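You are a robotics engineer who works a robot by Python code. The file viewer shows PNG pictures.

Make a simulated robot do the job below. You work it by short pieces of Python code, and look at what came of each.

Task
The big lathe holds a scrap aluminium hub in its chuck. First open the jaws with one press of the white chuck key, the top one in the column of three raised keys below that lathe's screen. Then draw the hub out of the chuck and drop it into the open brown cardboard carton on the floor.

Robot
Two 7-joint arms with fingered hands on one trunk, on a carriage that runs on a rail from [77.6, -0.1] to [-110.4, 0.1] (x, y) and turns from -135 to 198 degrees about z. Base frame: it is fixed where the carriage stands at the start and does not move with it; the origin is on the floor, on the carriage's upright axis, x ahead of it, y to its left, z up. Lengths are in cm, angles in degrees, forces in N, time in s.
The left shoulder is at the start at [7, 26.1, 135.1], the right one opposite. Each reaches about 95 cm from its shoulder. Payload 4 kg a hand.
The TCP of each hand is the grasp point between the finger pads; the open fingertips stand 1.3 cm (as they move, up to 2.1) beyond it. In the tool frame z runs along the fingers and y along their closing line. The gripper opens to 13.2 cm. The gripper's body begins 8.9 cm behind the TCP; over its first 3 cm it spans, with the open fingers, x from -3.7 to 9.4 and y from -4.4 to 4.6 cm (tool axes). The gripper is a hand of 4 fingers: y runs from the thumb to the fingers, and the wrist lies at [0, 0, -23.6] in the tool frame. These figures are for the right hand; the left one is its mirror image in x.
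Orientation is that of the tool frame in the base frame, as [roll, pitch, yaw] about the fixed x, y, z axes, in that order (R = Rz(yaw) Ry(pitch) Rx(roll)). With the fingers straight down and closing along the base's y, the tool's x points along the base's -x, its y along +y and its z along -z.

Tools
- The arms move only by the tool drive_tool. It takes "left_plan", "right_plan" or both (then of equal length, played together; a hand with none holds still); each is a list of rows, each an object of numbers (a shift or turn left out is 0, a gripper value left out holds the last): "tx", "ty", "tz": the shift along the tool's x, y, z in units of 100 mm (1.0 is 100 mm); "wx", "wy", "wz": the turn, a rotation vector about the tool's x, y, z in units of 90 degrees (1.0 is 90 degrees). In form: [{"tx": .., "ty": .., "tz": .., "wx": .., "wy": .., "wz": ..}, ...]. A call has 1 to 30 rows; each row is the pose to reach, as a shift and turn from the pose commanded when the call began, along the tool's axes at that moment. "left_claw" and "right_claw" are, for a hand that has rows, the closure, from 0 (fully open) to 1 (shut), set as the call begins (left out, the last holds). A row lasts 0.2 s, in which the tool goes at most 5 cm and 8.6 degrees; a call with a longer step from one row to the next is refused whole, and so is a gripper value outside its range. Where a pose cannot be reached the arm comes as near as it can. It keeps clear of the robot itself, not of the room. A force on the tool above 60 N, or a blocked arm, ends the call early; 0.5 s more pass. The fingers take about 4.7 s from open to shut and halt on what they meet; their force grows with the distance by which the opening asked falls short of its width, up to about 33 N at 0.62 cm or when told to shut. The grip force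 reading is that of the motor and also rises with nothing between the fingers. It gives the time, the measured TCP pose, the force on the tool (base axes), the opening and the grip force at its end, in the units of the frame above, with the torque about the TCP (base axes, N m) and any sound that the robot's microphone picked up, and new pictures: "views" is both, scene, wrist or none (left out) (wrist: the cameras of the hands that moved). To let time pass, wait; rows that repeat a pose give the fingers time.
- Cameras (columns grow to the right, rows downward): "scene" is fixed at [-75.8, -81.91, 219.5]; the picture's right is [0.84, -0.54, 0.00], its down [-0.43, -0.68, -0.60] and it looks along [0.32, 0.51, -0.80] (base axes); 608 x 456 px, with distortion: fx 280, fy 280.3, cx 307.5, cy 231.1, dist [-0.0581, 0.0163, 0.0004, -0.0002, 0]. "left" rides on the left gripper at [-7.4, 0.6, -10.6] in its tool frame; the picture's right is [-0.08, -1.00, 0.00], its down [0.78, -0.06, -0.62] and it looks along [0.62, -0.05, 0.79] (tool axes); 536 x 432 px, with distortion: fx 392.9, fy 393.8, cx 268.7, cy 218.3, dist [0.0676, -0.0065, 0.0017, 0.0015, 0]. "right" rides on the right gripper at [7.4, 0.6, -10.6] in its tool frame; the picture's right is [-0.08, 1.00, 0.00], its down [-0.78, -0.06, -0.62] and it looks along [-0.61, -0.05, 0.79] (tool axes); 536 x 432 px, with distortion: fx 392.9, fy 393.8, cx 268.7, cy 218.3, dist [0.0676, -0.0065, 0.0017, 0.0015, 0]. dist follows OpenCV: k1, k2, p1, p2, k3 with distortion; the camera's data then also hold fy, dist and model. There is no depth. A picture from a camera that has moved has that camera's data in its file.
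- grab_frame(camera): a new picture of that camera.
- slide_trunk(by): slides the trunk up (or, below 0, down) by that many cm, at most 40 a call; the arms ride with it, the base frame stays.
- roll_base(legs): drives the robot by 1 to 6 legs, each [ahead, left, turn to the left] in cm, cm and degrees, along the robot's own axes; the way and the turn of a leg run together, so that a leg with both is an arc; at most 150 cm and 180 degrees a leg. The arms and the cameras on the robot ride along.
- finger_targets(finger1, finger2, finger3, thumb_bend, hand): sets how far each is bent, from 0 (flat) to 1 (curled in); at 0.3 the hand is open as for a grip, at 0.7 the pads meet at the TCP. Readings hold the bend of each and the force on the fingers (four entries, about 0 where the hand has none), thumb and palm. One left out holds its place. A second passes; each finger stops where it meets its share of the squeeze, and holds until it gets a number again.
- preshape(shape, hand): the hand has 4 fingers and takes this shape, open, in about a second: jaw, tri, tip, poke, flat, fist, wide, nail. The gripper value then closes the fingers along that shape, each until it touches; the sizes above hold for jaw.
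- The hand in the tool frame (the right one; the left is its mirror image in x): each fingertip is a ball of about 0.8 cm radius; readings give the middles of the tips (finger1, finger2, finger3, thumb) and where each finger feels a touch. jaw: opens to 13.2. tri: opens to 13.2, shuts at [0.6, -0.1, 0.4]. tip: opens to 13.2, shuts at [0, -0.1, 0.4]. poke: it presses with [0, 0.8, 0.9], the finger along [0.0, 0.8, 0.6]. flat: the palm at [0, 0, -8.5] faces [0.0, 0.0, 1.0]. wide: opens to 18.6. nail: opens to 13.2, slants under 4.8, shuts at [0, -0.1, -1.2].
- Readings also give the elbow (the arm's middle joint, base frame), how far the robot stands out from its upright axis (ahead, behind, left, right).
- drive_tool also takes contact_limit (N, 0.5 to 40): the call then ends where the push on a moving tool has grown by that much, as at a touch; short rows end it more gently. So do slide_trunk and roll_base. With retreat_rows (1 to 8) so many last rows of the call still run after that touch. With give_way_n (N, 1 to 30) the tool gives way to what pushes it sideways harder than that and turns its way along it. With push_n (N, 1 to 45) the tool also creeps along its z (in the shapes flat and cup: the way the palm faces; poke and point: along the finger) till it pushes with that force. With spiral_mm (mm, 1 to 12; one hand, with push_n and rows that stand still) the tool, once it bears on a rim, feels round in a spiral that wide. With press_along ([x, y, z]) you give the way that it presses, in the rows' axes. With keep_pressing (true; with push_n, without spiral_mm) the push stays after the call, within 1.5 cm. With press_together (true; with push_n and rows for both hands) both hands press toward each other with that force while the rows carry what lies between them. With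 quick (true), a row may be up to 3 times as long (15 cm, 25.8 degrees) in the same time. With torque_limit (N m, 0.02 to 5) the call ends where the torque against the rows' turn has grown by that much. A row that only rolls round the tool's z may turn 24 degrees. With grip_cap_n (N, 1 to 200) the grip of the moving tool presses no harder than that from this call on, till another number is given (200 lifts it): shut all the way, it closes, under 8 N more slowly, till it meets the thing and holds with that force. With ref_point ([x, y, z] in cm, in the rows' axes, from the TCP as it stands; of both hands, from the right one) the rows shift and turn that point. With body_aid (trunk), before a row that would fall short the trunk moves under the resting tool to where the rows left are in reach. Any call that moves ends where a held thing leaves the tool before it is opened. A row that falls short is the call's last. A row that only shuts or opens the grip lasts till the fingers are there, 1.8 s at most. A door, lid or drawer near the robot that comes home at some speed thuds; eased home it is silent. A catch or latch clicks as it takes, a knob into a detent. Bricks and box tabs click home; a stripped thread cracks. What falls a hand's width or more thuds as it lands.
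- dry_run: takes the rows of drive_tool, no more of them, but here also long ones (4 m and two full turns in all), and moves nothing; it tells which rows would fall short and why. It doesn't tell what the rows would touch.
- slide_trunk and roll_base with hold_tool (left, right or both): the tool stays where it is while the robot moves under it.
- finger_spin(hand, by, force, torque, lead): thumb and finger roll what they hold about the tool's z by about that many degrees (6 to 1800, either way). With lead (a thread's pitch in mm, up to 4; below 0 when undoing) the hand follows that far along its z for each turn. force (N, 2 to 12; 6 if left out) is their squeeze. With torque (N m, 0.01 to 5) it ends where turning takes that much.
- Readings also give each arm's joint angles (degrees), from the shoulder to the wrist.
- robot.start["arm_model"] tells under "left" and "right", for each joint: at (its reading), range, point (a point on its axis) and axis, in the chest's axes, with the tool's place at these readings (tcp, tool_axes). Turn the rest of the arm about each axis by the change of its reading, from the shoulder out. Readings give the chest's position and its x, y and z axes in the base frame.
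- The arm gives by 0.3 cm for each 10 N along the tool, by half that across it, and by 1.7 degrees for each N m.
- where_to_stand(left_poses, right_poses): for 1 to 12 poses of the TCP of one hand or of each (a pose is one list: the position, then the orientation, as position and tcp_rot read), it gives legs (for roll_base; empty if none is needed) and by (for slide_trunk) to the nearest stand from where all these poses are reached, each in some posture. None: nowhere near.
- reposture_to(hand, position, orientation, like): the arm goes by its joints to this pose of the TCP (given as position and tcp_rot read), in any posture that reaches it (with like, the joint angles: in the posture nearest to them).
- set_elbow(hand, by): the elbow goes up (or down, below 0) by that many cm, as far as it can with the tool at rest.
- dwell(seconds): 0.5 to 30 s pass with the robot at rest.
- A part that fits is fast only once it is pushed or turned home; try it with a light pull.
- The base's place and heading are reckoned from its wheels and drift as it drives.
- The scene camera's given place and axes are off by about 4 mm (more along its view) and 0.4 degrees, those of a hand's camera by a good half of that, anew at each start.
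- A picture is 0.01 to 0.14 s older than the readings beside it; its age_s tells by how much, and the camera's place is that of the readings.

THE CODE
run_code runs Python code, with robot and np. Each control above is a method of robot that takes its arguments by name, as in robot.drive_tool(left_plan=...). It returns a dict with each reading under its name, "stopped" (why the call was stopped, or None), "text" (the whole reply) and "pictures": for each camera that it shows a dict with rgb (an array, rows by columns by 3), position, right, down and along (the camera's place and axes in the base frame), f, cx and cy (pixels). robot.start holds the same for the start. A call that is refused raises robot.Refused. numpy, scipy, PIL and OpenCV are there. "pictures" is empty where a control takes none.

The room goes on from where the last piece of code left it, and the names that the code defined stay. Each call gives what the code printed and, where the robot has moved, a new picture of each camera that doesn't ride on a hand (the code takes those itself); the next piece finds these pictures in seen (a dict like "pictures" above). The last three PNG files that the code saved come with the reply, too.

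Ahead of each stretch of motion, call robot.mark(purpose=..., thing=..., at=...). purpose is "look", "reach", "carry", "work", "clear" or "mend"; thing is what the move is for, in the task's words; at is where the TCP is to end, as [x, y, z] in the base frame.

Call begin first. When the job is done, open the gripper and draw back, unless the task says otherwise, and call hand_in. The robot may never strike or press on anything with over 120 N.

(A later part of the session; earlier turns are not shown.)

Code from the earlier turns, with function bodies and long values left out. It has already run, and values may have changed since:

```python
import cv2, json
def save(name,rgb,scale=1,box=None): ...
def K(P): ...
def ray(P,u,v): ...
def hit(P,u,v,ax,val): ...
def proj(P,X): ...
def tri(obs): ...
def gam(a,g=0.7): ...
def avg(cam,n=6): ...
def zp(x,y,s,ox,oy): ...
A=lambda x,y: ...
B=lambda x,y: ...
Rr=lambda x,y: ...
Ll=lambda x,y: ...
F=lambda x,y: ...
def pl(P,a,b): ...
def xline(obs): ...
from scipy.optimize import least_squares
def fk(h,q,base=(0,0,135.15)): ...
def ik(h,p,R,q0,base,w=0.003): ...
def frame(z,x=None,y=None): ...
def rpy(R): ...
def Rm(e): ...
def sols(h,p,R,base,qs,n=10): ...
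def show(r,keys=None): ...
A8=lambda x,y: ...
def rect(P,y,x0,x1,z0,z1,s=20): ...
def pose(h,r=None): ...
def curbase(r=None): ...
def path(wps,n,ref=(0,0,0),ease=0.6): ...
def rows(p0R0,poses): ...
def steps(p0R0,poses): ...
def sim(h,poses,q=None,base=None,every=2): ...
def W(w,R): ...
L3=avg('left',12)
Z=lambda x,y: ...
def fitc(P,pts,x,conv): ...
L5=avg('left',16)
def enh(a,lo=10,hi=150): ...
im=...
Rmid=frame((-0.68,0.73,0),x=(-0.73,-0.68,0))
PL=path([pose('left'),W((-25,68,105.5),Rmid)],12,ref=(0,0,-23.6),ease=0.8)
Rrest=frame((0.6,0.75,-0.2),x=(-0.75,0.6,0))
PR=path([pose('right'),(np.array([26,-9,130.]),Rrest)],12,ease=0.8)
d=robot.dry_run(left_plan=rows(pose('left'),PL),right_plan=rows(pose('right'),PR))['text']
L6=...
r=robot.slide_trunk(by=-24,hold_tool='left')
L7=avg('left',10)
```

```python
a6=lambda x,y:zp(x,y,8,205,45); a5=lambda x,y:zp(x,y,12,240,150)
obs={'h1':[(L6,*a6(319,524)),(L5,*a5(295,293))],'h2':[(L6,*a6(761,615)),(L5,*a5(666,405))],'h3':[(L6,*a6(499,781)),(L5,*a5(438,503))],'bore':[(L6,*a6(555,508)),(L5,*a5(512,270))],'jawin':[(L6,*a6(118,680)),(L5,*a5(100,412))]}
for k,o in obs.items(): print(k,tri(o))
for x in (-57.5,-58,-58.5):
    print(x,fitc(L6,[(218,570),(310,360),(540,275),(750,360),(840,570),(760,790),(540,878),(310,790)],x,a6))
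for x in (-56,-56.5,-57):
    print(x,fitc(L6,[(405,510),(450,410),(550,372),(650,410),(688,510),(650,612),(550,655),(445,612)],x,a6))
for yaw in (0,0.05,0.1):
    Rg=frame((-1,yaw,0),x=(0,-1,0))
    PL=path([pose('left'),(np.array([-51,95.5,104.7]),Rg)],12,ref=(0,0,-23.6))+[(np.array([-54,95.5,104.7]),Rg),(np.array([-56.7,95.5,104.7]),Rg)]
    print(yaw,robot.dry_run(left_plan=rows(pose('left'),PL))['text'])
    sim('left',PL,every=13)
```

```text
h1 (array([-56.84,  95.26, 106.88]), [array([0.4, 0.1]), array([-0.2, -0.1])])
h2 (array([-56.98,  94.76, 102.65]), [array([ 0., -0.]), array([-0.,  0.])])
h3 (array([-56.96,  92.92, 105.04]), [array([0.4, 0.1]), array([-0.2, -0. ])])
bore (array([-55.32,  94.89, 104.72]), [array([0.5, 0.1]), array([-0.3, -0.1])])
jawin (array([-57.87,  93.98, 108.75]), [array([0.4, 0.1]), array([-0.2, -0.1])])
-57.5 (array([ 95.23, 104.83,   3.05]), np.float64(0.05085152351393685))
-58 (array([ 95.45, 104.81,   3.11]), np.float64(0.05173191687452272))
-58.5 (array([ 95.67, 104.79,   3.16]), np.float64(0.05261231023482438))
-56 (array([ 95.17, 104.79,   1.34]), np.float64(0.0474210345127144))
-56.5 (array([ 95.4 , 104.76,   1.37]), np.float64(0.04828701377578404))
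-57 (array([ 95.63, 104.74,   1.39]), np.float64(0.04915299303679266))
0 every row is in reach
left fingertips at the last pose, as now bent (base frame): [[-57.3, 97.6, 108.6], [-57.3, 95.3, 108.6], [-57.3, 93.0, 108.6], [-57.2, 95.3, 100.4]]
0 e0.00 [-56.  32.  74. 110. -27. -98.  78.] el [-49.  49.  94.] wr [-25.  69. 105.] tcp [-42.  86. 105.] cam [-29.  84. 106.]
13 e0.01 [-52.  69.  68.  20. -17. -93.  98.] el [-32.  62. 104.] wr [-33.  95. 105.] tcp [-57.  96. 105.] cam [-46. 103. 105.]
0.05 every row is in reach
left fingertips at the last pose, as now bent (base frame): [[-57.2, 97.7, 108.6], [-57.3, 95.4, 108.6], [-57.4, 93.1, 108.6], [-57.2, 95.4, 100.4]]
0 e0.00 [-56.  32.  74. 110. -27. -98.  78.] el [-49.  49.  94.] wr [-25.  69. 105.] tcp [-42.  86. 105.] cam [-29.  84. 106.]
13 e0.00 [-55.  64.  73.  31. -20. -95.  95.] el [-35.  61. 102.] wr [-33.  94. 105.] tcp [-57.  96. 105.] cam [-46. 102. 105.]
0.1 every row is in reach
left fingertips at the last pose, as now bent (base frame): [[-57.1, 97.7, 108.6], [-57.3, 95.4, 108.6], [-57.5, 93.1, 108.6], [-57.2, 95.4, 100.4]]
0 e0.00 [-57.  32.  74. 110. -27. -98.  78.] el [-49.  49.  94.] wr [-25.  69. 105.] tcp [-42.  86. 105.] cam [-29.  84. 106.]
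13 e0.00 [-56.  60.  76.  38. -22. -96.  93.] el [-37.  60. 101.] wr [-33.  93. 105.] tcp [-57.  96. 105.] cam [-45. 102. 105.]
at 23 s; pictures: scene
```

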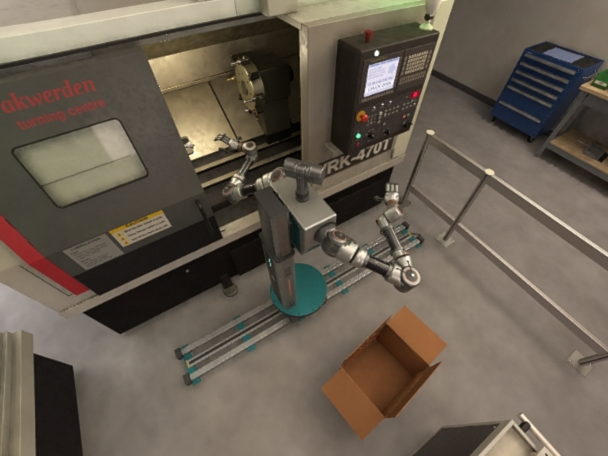

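```python
Rg=frame((-1,0.02,0),x=(0,-1,0))
pg=np.array([-52.3,94.9,104.9])
PL=path([pose('left'),(pg,Rg)],15,ref=(0,0,-23.6),ease=0.9)
print(steps(pose('left'),PL),[p.round(1) for p,_ in PL[-6:]])
robot.mark(purpose='reach',thing='scrap aluminium hub',at=[-55.5,94.95,104.9])
r=robot.drive_tool(left_plan=rows(pose('left'),PL),left_claw=0.67); st=r
show(r,['left_','chest p'])
L8=avg('left',10)
im=cv2.resize(gam(L8['rgb'],0.7),None,fx=2,fy=2,interpolation=cv2.INTER_CUBIC)
for k,o in obs.items():
    u=proj(L8,tri(o)[0])[0];cv2.circle(im,tuple(int(x) for x in (u+.5)*2),3,(255,0,0),-1)
save('a.png',im)
save('b.png',gam(L8['rgb'],0.65),5,(170,30,370,230))
```

```text
(np.float64(1.624987643253103), np.float64(4.649683249846874)) [array([-50.7,  93. , 105.1]), array([-51.4,  93.6, 105. ]), array([-51.8,  94.1, 105. ]), array([-52.1,  94.5, 104.9]), array([-52.2,  94.8, 104.9]), array([-52.3,  94.9, 104.9])]
stopped None
left_position [-52.43, 94.69, 104.83]
left_tcp_rot [89.8, 0.1, -90.8]
left_force [-0.1, -0.1, -0.6]
left_ft_torque [0.0, -0.02, 0.04]
left_finger_gap 4.25
left_grasp_force 0.0
left_shape jaw
left_bend [0.57, 0.57, 0.57, 0.57]
left_finger forces [0.0, 0.1, 0.0, 0.0, 0.0, 0.1]
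left_fingertips [[-2.33, 2.87, 0.46], [0.03, 2.86, 0.51], [2.36, 2.95, 0.5], [0.0, -3.17, 0.42]]
left_joint angles [-40.3, 65.5, 75.5, 29.9, -36.9, -98.5, 91.2]
left_elbow [-31.93, 61.39, 100.78]
chest position [-31.75, 0.33, 111.04]
at 26 s; pictures: scene, a.png, b.png
```

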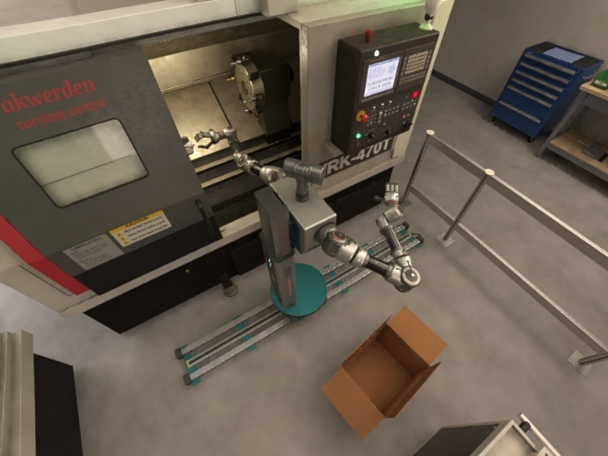

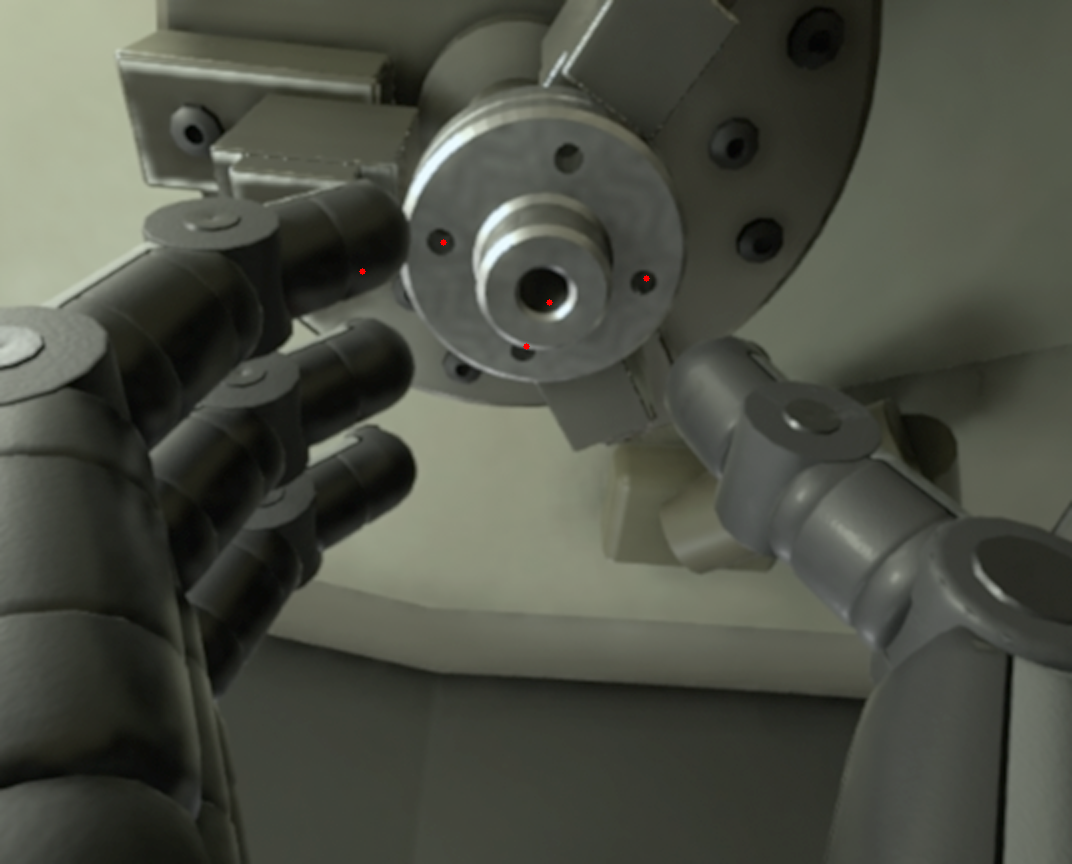

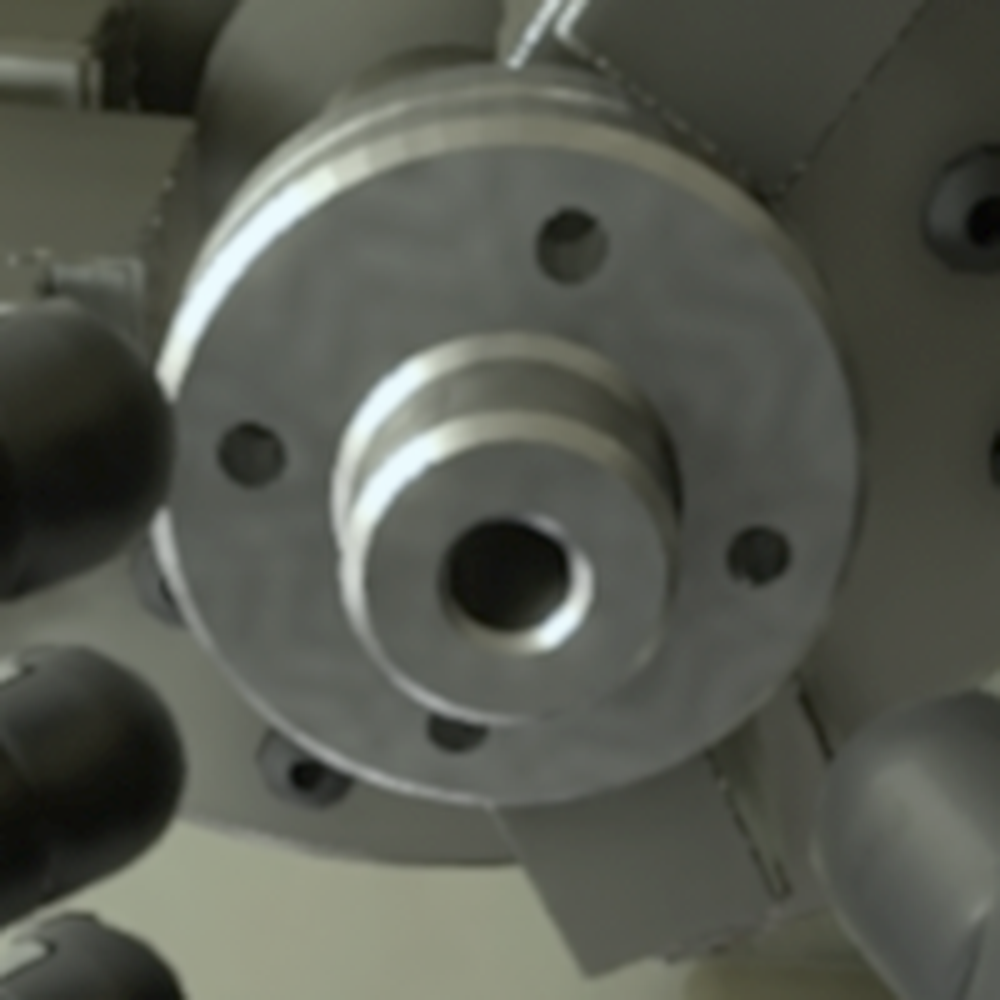

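```python
a8=lambda x,y:zp(x,y,5,170,30)
o3={'h1':obs['h1']+[(L8,*a8(252,455))],'h2':obs['h2']+[(L8,*a8(759,556))],'h3':obs['h3']+[(L8,*a8(457,728))],'h4':[(L6,*a6(581,361)),(L8,*a8(572,246))],'bore':obs['bore']+[(L8,*a8(515,582))]}
H={}
for k,o in o3.items(): H[k],e=tri(o);print(k,H[k],e)
p,Rt=pose('left')
for t,uv in zip(st['left_fingertips'],[(352,238),(364,367),(372,470),(717,388)]):
    X=p+Rt@np.array(t);o,d=ray(L8,*Ll(*uv));Y=o+d*((X-o)@d)
    print(X,(proj(L8,X)[0]+.5)*2,uv,'seen-model',Y-X,'dist',np.linalg.norm(X-o))
print('boss',fitc(L8,[(340,570),(390,460),(520,410),(640,470),(675,570),(630,680),(515,722),(390,678)],H['bore'][0]-0.1,a8))
print(L8['position'])
```

```text
h1 [-56.84  95.26 106.9 ] [array([0.1, 0. ]), array([-0.3, -0.1]), array([1. , 0.2])]
h2 [-56.89  94.7  102.68] [array([-0.2,  0.2]), array([-0.1, -0.1]), array([0.9, 0. ])]
h3 [-56.86  92.86 105.07] [array([-0. ,  0.2]), array([-0.4, -0.2]), array([1.2, 0.1])]
h4 [-56.86  97.11 104.53] [array([-0.2, -0. ]), array([0.4, 0.1])]
bore [-55.49  95.   104.74] [array([ 0.2, -0.3]), array([-0.6,  0.1]), array([1.6, 0.4])]
[-52.85  97.02 107.71] [360.84 236.92] (352, 238) seen-model [ 0.03 -0.01  0.12] dist 12.241631612113169
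[-52.93  94.66 107.69] [371.22 370.11] (364, 367) seen-model [-0.01  0.05  0.12] dist 13.42772615485611
[-52.95  92.33 107.78] [372.96 476.09] (372, 470) seen-model [-0.07  0.09  0.02] dist 14.84732642610152
[-52.86  94.7  101.66] [730.8 395. ] (717, 388) seen-model [-0.11  0.05  0.23] dist 13.689555985657936
boss (array([ 95.  , 104.84,   1.3 ]), np.float64(0.02673111160883268))
[-41.86 101.92 105.44]
at 26 s; pictures: none, as the robot has not moved
```

```python
def circ(x,r,c=(94.98,104.8)):
    t=np.linspace(0,2*np.pi,90);return np.stack([np.full(90,x),c[0]+r*np.cos(t),c[1]+r*np.sin(t)],1)
def ov(P,box,s,cs):
    im=cv2.resize(gam(P['rgb'],0.6)[box[1]:box[3],box[0]:box[2]],None,fx=s,fy=s,interpolation=cv2.INTER_CUBIC)
    for X,col in cs:
        for u in (proj(P,X)+.5-box[:2])*s: cv2.circle(im,(int(u[0]),int(u[1])),1,col,-1)
    return im
cs=[(circ(-57.05,3.0),(255,0,0)),(circ(-58,3.0),(0,255,0)),(circ(-59,3.0),(0,128,255))]
save('a.png',ov(L5,np.array([225,145,305,235]),11,cs))
save('b.png',ov(L8,np.array([90,10,360,200]),5,cs))
print('far jaw front corner',tri([(L6,*a6(563,277)),(L8,*a8(557,33))]))
print('near jaw corner',tri([(L6,*a6(835,1065)),(L8,*a8(775,905))]))
for x in (-57.9,): print('top jaw',hit(L6,*a6(130,465),0,x),hit(L6,*a6(118,680),0,x),hit(L6,*Ll(381,203),0,x),hit(L6,*Ll(377,256),0,x))
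print('rear part',tri([(L6,*Ll(366,213)),(L8,*Ll(213,150))]),hit(L6,*Ll(362,264),0,-58.7))
```

```text
far jaw front corner (array([-57.65,  98.37, 104.73]), [array([-0.5, -0.1]), array([1.1, 0.1])])
near jaw corner (array([-57.67,  90.58, 101.74]), [array([-0.9,  0. ]), array([1.4, 0.2])])
top jaw [-57.9   96.2  108.82] [-57.9   94.01 108.78] [-57.9   96.13 111.19] [-57.9   93.97 111.17]
rear part (array([-58.72,  96.04, 111.87]), [array([0.3, 0.1]), array([-0.5, -0.1])]) [-58.7   93.91 111.87]
at 26 s; pictures: a.png, b.png
```

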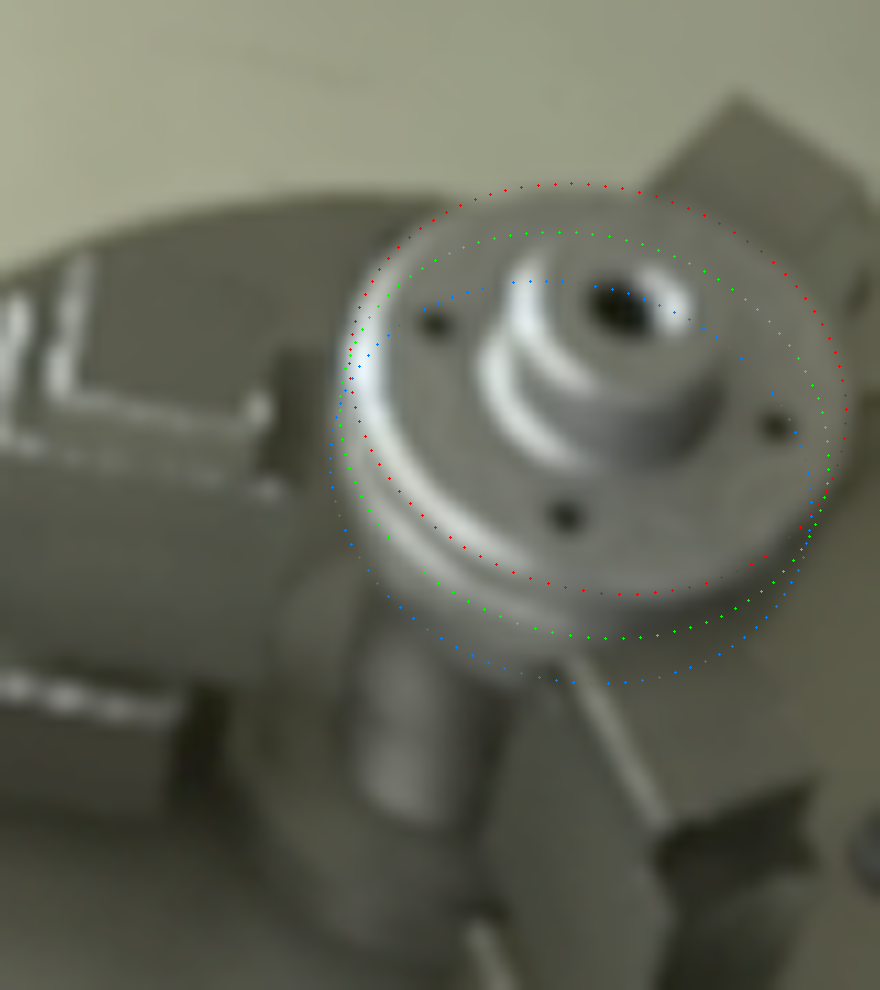

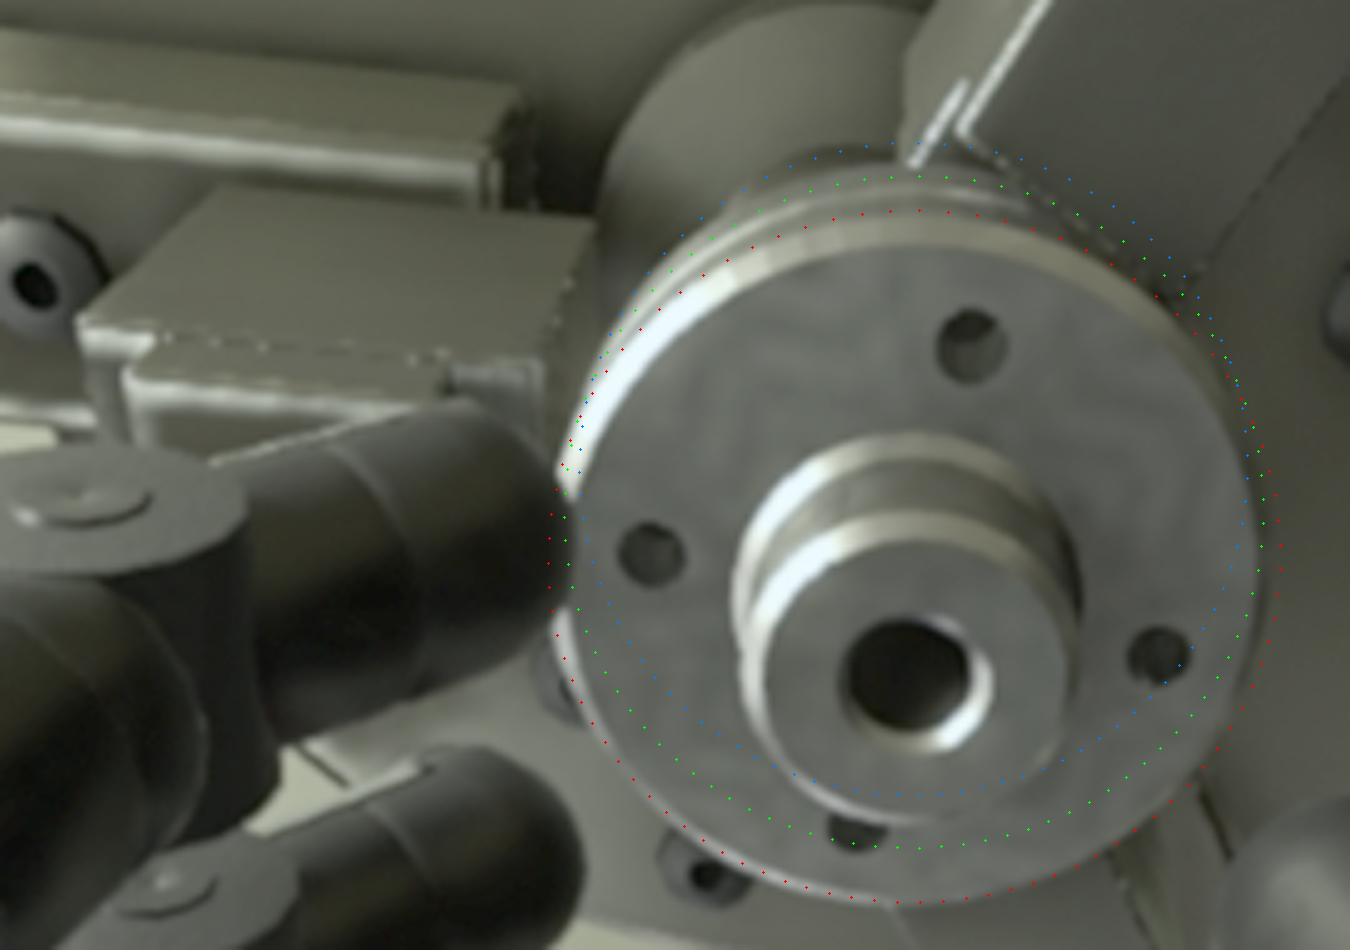

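```python
p,Rt=pose('left')
def shifted(P,d): Q=dict(P);Q['position']=P['position']-d;return Q
X,e=tri([(L8,*Ll(212,222)),(shifted(L8,Rt[:,0]*2.35),*Ll(248,377)),(shifted(L8,Rt[:,0]*4.69),*Ll(274,495))])
print('finger1 joint disc, tool frame',Rt.T@(X-p),e)
print('rear end',[ (x,fitc(L6,[(205,900),(225,985),(300,1055),(380,1088),(450,1095)],x,a6)[0]) for x in (-65,-66,-67)])
robot.mark(purpose='reach',thing='scrap aluminium hub',at=[-58.3,94.95,104.45])
r=robot.finger_targets(finger1=0.49,finger2=0.17,finger3=0.49,thumb_bend=0.49,hand='left'); st=r
show(r,['left_'])
L9=avg('left');save('a.png',gam(L9['rgb'],0.7),2)
```

```text
finger1 joint disc, tool frame [-3.01  4.36 -0.9 ] [array([ 3.3, -0.2]), array([-0.1, -0. ]), array([-2.3,  0.6])]
rear end [(-65, array([ 94.57, 105.65,   2.64])), (-66, array([ 94.9 , 105.64,   2.71])), (-67, array([ 95.23, 105.63,   2.78]))]
stopped None
left_position [-52.43, 94.68, 104.82]
left_tcp_rot [89.8, 0.1, -90.9]
left_force [-0.8, -0.6, 0.3]
left_mean force [0.08, -0.18, 0.02]
left_ft_torque [0.01, 0.01, 0.01]
left_finger_gap 7.41
left_grasp_force 0.1
left_shape fingers
left_bend [0.49, 0.31, 0.49, 0.48]
left_finger forces [0.0, 0.0, 0.1, 0.1, 0.1, 0.0]
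left_fingertips [[-2.29, 4.2, 0.52], [0.04, 7.29, 0.25], [2.29, 4.2, 0.48], [-0.02, -4.42, 0.55]]
left_joint angles [-40.3, 65.4, 75.6, 30.3, -37.0, -98.5, 91.1]
left_elbow [-31.5, 61.41, 100.76]
at 27 s; pictures: scene, a.png
```

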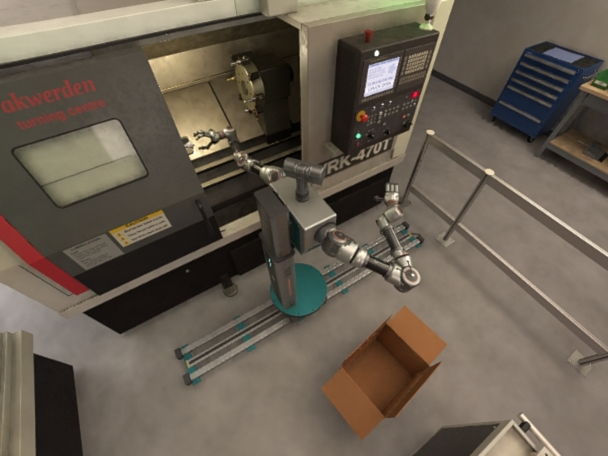

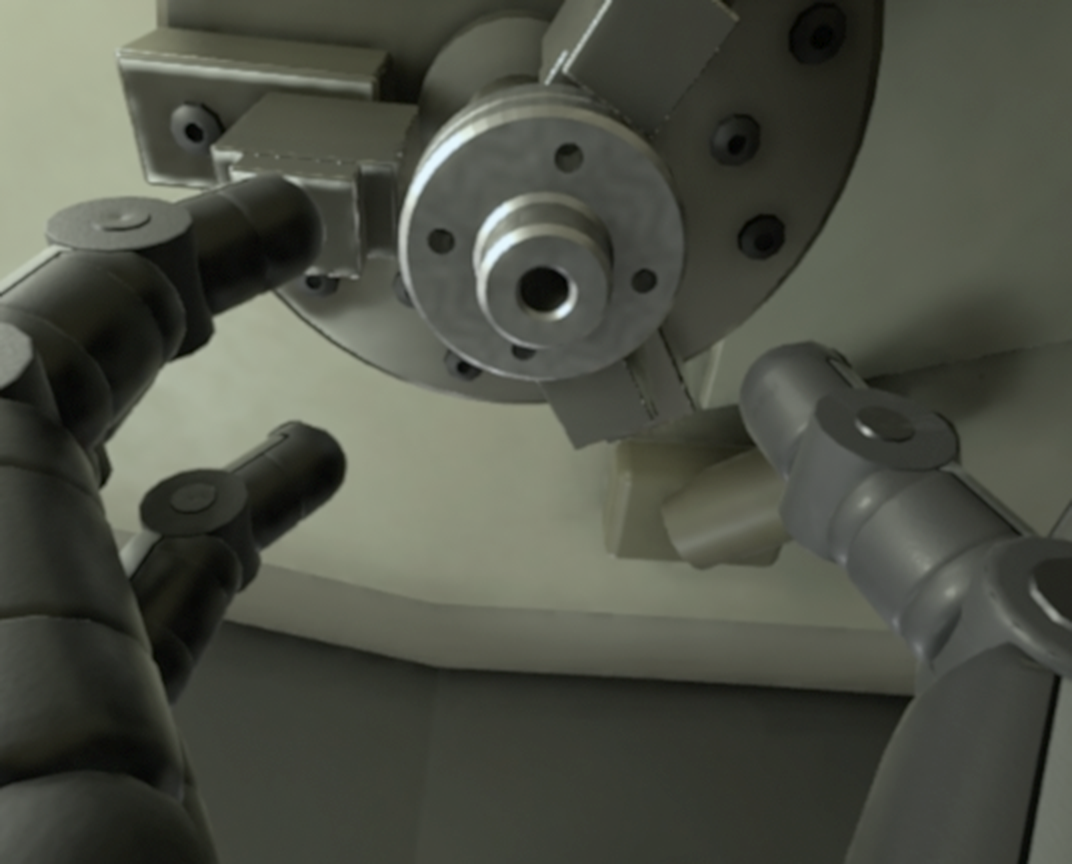

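```python
c5=lambda x,y:zp(x,y,11,225,145); c8=lambda x,y:zp(x,y,5,90,10)
for x in np.arange(-58,-68,-1.):
    f=lambda P,c,ps:np.array([np.linalg.norm(hit(P,*c(*q),0,x)[1:]-[94.98,104.8]) for q in ps])
    print(x,f(L5,c5,[(385,605),(440,655),(510,685)]),f(L8,c8,[(740,200),(800,160),(890,148)]),'|',f(L5,c5,[(355,770),(420,822)]),f(L6,a6,[(320,880),(350,960),(420,985)]),'|',f(L5,c5,[(228,750),(300,900),(410,955)]),f(L8,c8,[(600,220),(690,70),(860,5)]))
im=cv2.resize(enh(L9['rgb'],15,140)[0:120,190:340],None,fx=8,fy=8,interpolation=cv2.INTER_CUBIC);save('a.png',im)
im=cv2.resize(enh(L7['rgb'],10,110)[100:195,205:310],None,fx=10,fy=10,interpolation=cv2.INTER_CUBIC);save('b.png',im)
```

```text
-58.0 [3.69 3.85 3.87] [3.14 3.24 3.2 ] | [5.76 6.03] [3.39 3.9  3.88] | [6.48 7.6  7.72] [3.63 4.08 4.17]
-59.0 [3.13 3.21 3.21] [2.94 3.02 2.97] | [5.17 5.42] [3.13 3.63 3.59] | [5.97 7.04 7.14] [3.54 3.95 4.  ]
-60.0 [2.62 2.59 2.54] [2.77 2.81 2.74] | [4.59 4.82] [2.9  3.37 3.3 ] | [5.48 6.49 6.57] [3.48 3.81 3.82]
-61.0 [2.2  1.99 1.88] [2.6  2.61 2.5 ] | [4.02 4.21] [2.68 3.11 3.01] | [5.02 5.95 6.  ] [3.45 3.69 3.65]
-62.0 [1.94 1.46 1.21] [2.46 2.41 2.27] | [3.47 3.61] [2.49 2.86 2.72] | [4.6  5.41 5.43] [3.44 3.58 3.48]
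-63.0 [1.9  1.09 0.55] [2.33 2.23 2.04] | [2.95 3.01] [2.33 2.63 2.44] | [4.23 4.88 4.86] [3.46 3.48 3.31]
-64.0 [2.09 1.07 0.12] [2.24 2.05 1.81] | [2.48 2.42] [2.2  2.4  2.16] | [3.93 4.36 4.29] [3.5  3.39 3.14]
-65.0 [2.46 1.41 0.78] [2.17 1.89 1.58] | [2.09 1.84] [2.13 2.2  1.88] | [3.7  3.86 3.72] [3.57 3.31 2.97]
-66.0 [2.94 1.93 1.44] [2.13 1.75 1.35] | [1.84 1.3 ] [2.1  2.02 1.61] | [3.57 3.39 3.15] [3.67 3.25 2.81]
-67.0 [3.49 2.52 2.11] [2.13 1.64 1.12] | [1.77 0.85] [2.12 1.88 1.35] | [3.54 2.96 2.58] [3.78 3.2  2.64]
at 27 s; pictures: a.png, b.png
```

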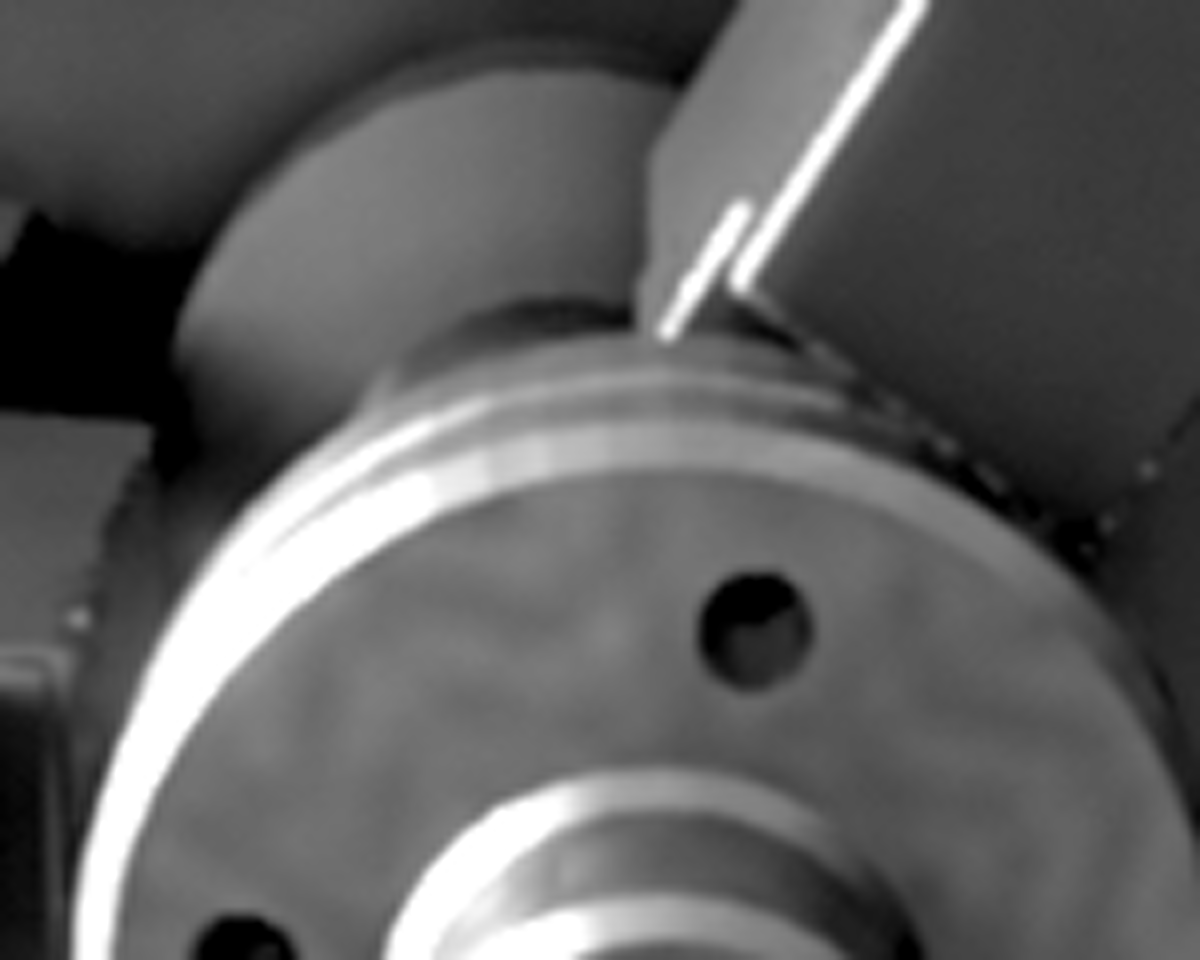

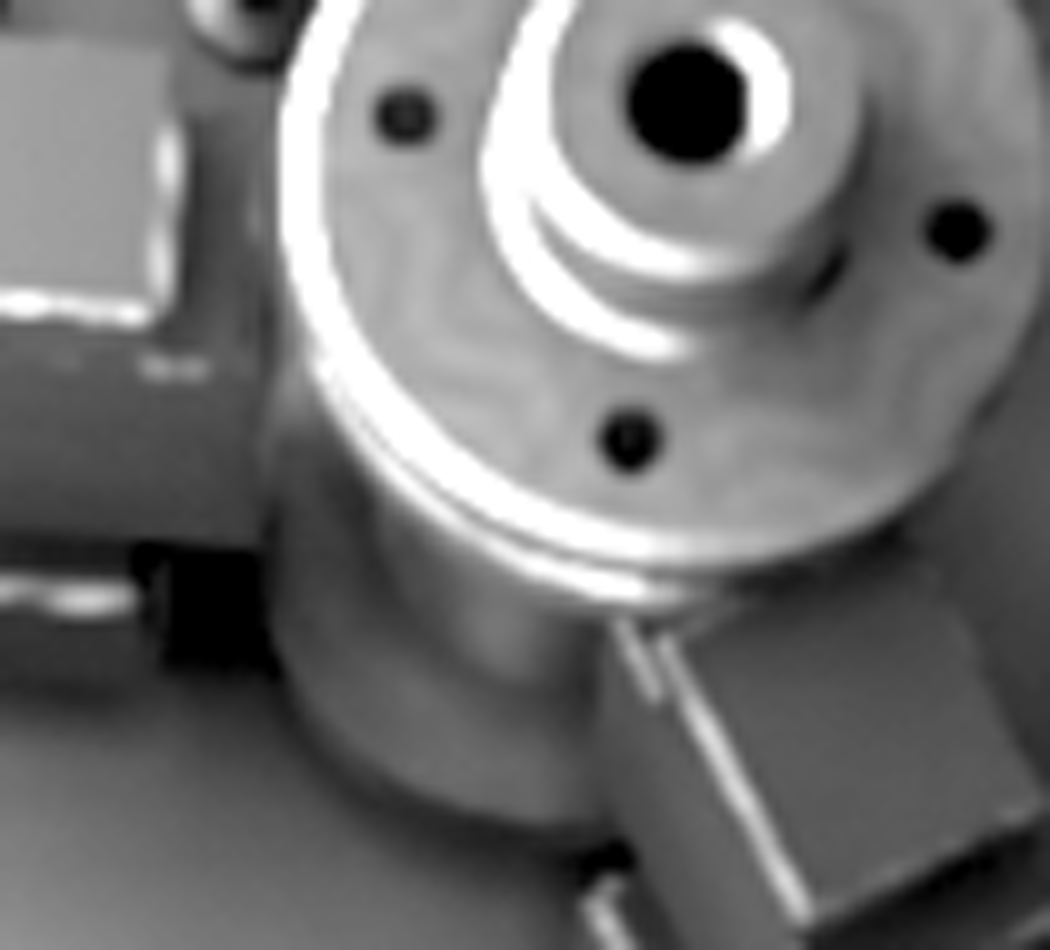

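```python
p,Rt=pose('left')
g=np.array([-57.42,94.97,104.45])
Rg=frame((-1,0.012,0),x=(0,-1,0))
ps=[]
for i,f in enumerate([0.06,0.15,0.25,0.35,0.45,0.55,0.65,0.75,0.84,0.92,0.97,1]):
    l=min(1,f/0.45); ps.append((p+(g-p)*[f,l,l],Rt))
d=robot.dry_run(left_plan=rows((p,Rt),ps));print(d['text'])
import re,ast
tips=np.array(ast.literal_eval(re.search(r'\[\[.*\]\]',d['text']).group(0)))
if tips[1][2]>112.9:
    robot.mark(purpose='reach',thing='scrap aluminium hub',at=[float(v) for v in g])
    r=robot.drive_tool(left_plan=rows((p,Rt),ps),contact_limit=4); st=r
    show(r,['left_','heard'])
    L10=avg('left');save('a.png',gam(L10['rgb'],0.6),2)
```

```text
every row is in reach
left fingertips at the last pose, as now bent (base frame): [[-57.8, 97.4, 108.6], [-57.7, 95.1, 111.6], [-57.9, 92.8, 108.6], [-57.8, 95.1, 100.0]]
at 27 s; pictures: scene
```

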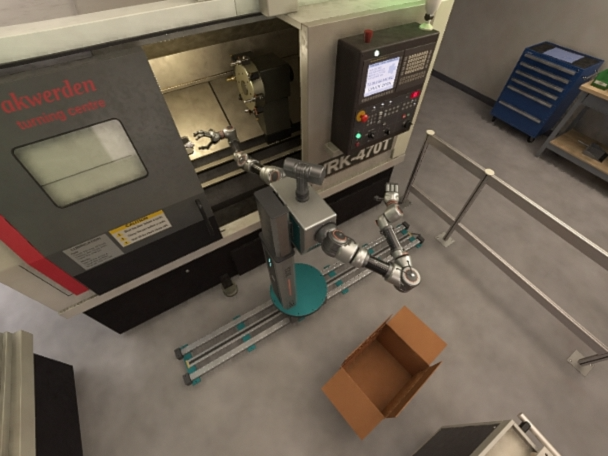

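```python
g1=np.array([-55.4,94.95,104.47])
robot.mark(purpose='reach',thing='scrap aluminium hub',at=[float(v) for v in g])
r=robot.drive_tool(left_plan=rows((p,Rt),path([(p,Rt),(g1,Rt)],6,ease=0.7))); st=r
show(r,['left_','heard'])
L10=avg('left');save('a.png',gam(L10['rgb'],0.6),2)
for k in H: print(k,(proj(L10,H[k])[0]+.5)*2)
```

```text
stopped None
left_position [-55.42, 94.92, 104.44]
left_tcp_rot [89.8, 0.1, -90.9]
left_force [-0.5, 0.4, 0.8]
left_ft_torque [0.03, 0.01, 0.01]
left_finger_gap 7.41
left_grasp_force 0.1
left_shape fingers
left_bend [0.49, 0.17, 0.49, 0.45]
left_finger forces [0.0, 0.1, 0.2, 0.0, 0.0, 0.0]
left_fingertips [[-2.29, 4.2, 0.52], [-0.02, 8.75, -0.15], [2.29, 4.2, 0.48], [-0.02, -4.42, 0.55]]
left_joint angles [-43.2, 65.3, 78.3, 26.4, -36.3, -94.5, 92.7]
left_elbow [-32.33, 61.36, 101.17]
h1 [400.89 320.57]
h2 [635.67 363.45]
h3 [499.31 436.65]
h4 [545.78 229.34]
bore [522.46 384.97]
at 29 s; pictures: scene, a.png
```

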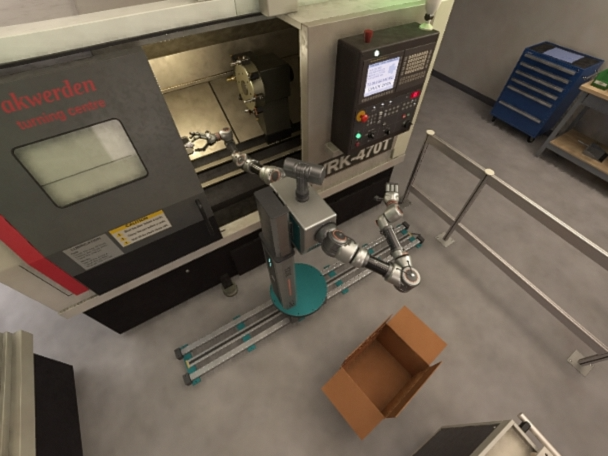

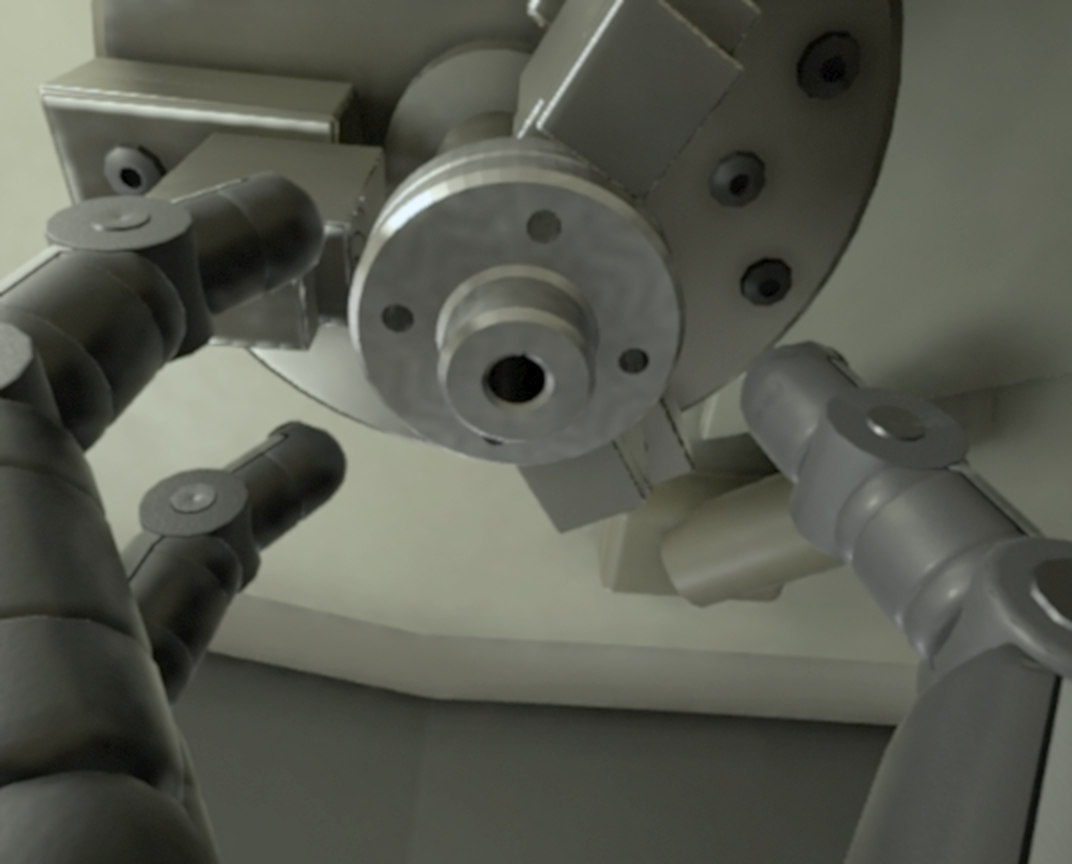

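```python
p,Rt=pose('left')
g=np.array([-57.45,94.98,104.44])
r=robot.drive_tool(left_plan=rows((p,Rt),path([(p,Rt),(g,Rt)],6,ease=0.5)),contact_limit=4); st=r
show(r,['left_','heard'])
L11=avg('left');save('a.png',gam(L11['rgb'],0.6),2)
for k in H: print(k,(proj(L11,H[k])[0]+.5)*2)
```

```text
stopped None
left_position [-57.35, 95.13, 104.38]
left_tcp_rot [89.8, 0.1, -90.9]
left_force [0.0, 0.5, -0.1]
left_ft_torque [-0.01, 0.0, -0.02]
left_finger_gap 7.41
left_grasp_force 0.1
left_shape fingers
left_bend [0.49, 0.17, 0.49, 0.45]
left_finger forces [0.1, 0.1, 0.0, 0.1, 0.1, 0.1]
left_fingertips [[-2.29, 4.2, 0.52], [-0.02, 8.75, -0.15], [2.29, 4.2, 0.48], [-0.02, -4.42, 0.55]]
left_joint angles [-45.7, 65.8, 80.2, 23.0, -35.4, -91.5, 93.9]
left_elbow [-32.81, 61.58, 101.99]
h1 [383.11 403.11]
h2 [647.94 447.82]
h3 [494.75 523.6 ]
h4 [546.97 306.59]
bore [520.26 482.21]
at 31 s; pictures: scene, a.png
```

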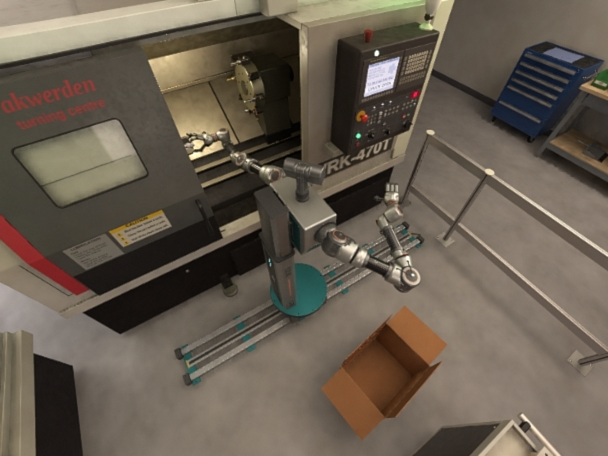

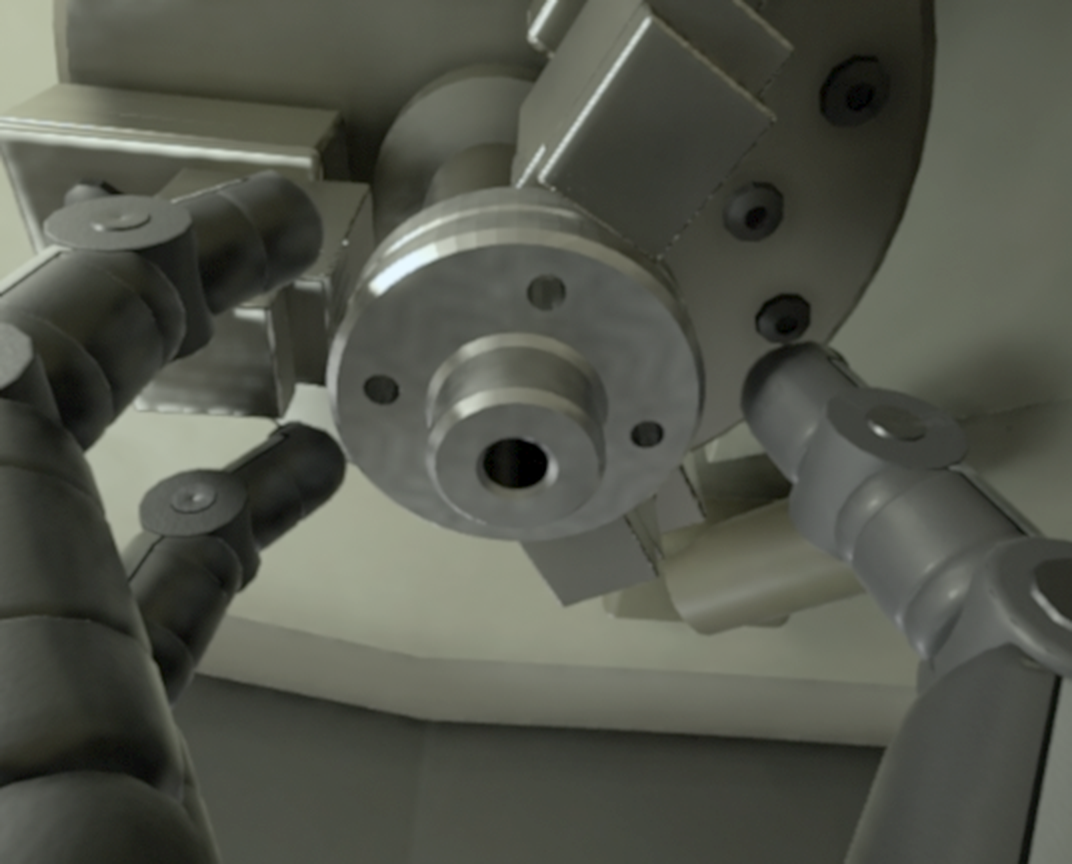

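```python
def hubshift(P,d):
    s=least_squares(lambda t:np.concatenate([proj(P,H[k]+t)[0]-Ll(*uv) for k,uv in d.items()]),np.zeros(3));return s.x,s.fun
t,e=hubshift(L11,dict(h1=(381,389),h2=(647,434),h4=(546,292),bore=(518,468)))
p,Rt=pose('left');c=(H['h1']+H['h2'])/2+t;ct=Rt.T@(c-p);print(t,e,'flange face centre in tool',ct)
if abs(ct[0])<0.25 and ct[2]<-0.25:
    robot.mark(purpose='reach',thing='scrap aluminium hub',at=[float(v) for v in p])
    r=robot.finger_targets(finger1=0.7,finger3=0.7,thumb_bend=0.7,hand='left'); st=r
    print(r['text'])
    L12=avg('left');save('a.png',gam(L12['rgb'],0.6),2)
```

```text
[-0.1   0.18  0.04] [ 0.12  0.17 -0.12  0.4  -0.31 -0.34  0.31 -0.17] flange face centre in tool [-0.04  0.45 -0.38]
clock: 32.0
left_position: [-57.22, 95.25, 104.44]
left_tcp_rot: [89.8, 0.1, -90.9]
left_force: [5.0, 0.0, 0.4]
left_mean force: [2.9, -0.1, 0.05]
left_ft_torque: [-0.03, 0.07, 0.04]
left_finger_gap: 5.12
left_grasp_force: 23.3
left_shape: fingers
left_bend: [0.52, 0.17, 0.51, 0.64]
left_finger forces: [10.7, 0.0, 11.4, 0.0, 25.0, 0.1]
left_fingertips: [[-2.33, 3.78, 1.12], [-0.02, 8.75, -0.15], [2.31, 3.81, 1.03], [0.07, -2.5, 0.75]]
left_touch: [[-1.94, 3.32, 0.97], -, [1.93, 3.45, 1.05], [0.0, -1.87, 0.68]]
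left_joint angles: [-45.4, 65.7, 79.9, 23.2, -35.5, -91.7, 93.9]
left_elbow: [-32.53, 61.47, 101.89]
right_position: [25.92, -9.09, 106.1]
right_tcp_rot: [102.2, 0.0, 141.6]
right_force: [0.3, -0.1, -0.6]
right_mean force: [0.06, -0.08, -0.01]
right_ft_torque: [-0.04, 0.02, 0.0]
right_finger_gap: 0.0
right_grasp_force: 0.0
right_shape: poke
right_bend: [0.8, 0.8, 0.8, 0.34]
right_finger forces: [0.0, 0.0, 0.0, 0.0, 0.0, 0.1]
right_fingertips: [[2.29, 1.06, -3.28], [-0.02, 1.1, -3.31], [-2.33, 1.08, -3.34], [-0.01, -0.01, 0.44]]
right_joint angles: [64.3, 57.0, -69.8, 135.0, 31.2, -30.3, 48.6]
right_elbow: [-4.3, -56.19, 101.97]
trunk travel left (down, up): [-58.8, 35.2]
robot x, y, heading: [-31.72, 0.55, -0.6]
stands out: [130.5, 99.7, 104.8, 63.0]
chest position: [-31.7, 0.08, 111.01]
chest axes: [[0.9999, -0.0122, -0.0006], [0.0122, 0.9999, -0.0006], [0.0006, 0.0006, 1.0]]
at 32 s; pictures: scene, a.png
```

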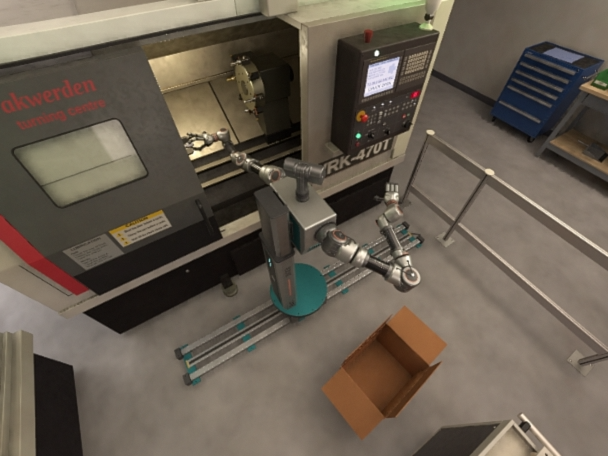

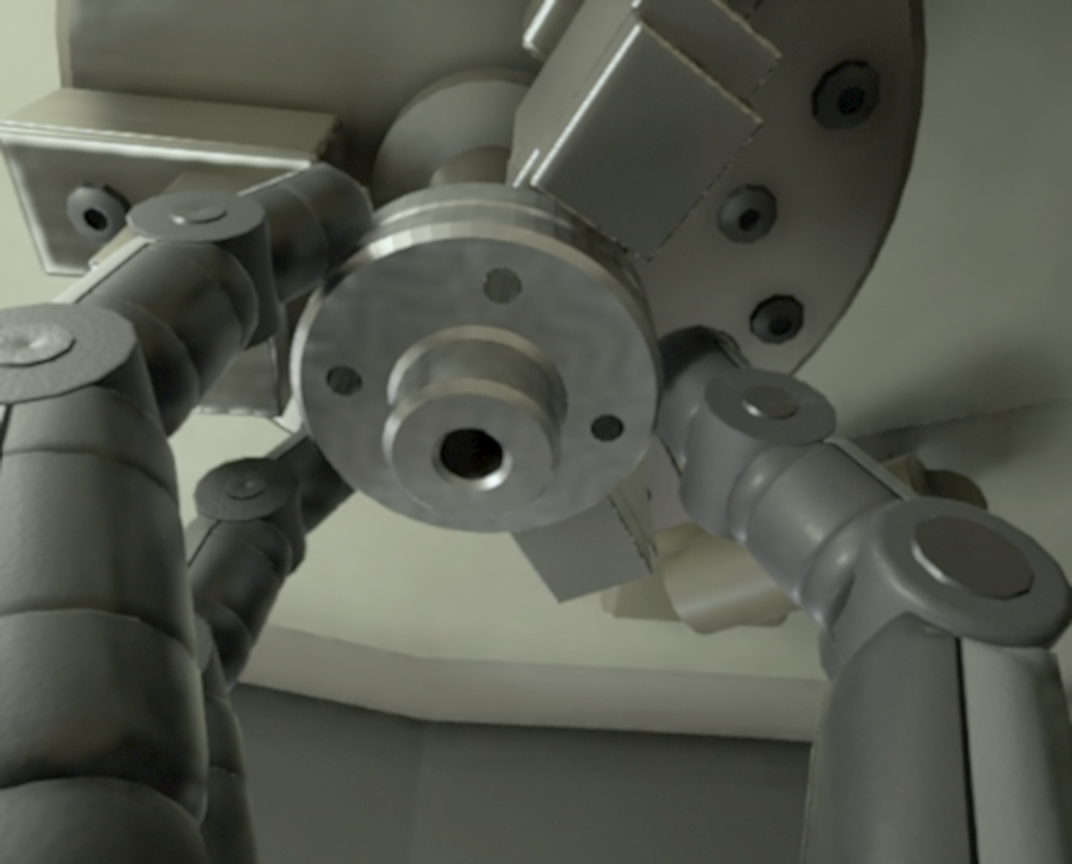

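```python
p,Rt=pose('left')
ax=np.array([1,-0.012,0])
robot.mark(purpose='work',thing='scrap aluminium hub',at=[float(v) for v in p+11*ax])
r=robot.drive_tool(left_plan=rows((p,Rt),[(p+d*ax,Rt) for d in (0.15,0.4,0.7,1.0)]),contact_limit=12); st=r
show(r,['left_','heard'])
L13=avg('left');save('a.png',gam(L13['rgb'],0.6),2)
```

```text
stopped None
left_position [-56.39, 95.04, 104.4]
left_tcp_rot [89.9, 0.1, -90.7]
left_force [0.1, 0.0, -0.1]
left_ft_torque [0.03, -0.04, -0.01]
left_finger_gap 5.08
left_grasp_force 23.8
left_shape fingers
left_bend [0.51, 0.17, 0.5, 0.65]
left_finger forces [11.6, 0.1, 11.6, 0.1, 24.2, 0.0]
left_fingertips [[-2.24, 3.8, 1.02], [-0.02, 8.75, -0.15], [2.28, 3.88, 0.96], [-0.05, -2.46, 0.61]]
left_touch [[-1.86, 3.43, 1.0], None, [1.86, 3.49, 0.89], [0.0, -1.79, 0.71]]
left_joint angles [-44.4, 65.3, 79.3, 25.2, -36.0, -93.3, 93.1]
left_elbow [-32.38, 61.38, 101.36]
at 34 s; pictures: scene, a.png
```

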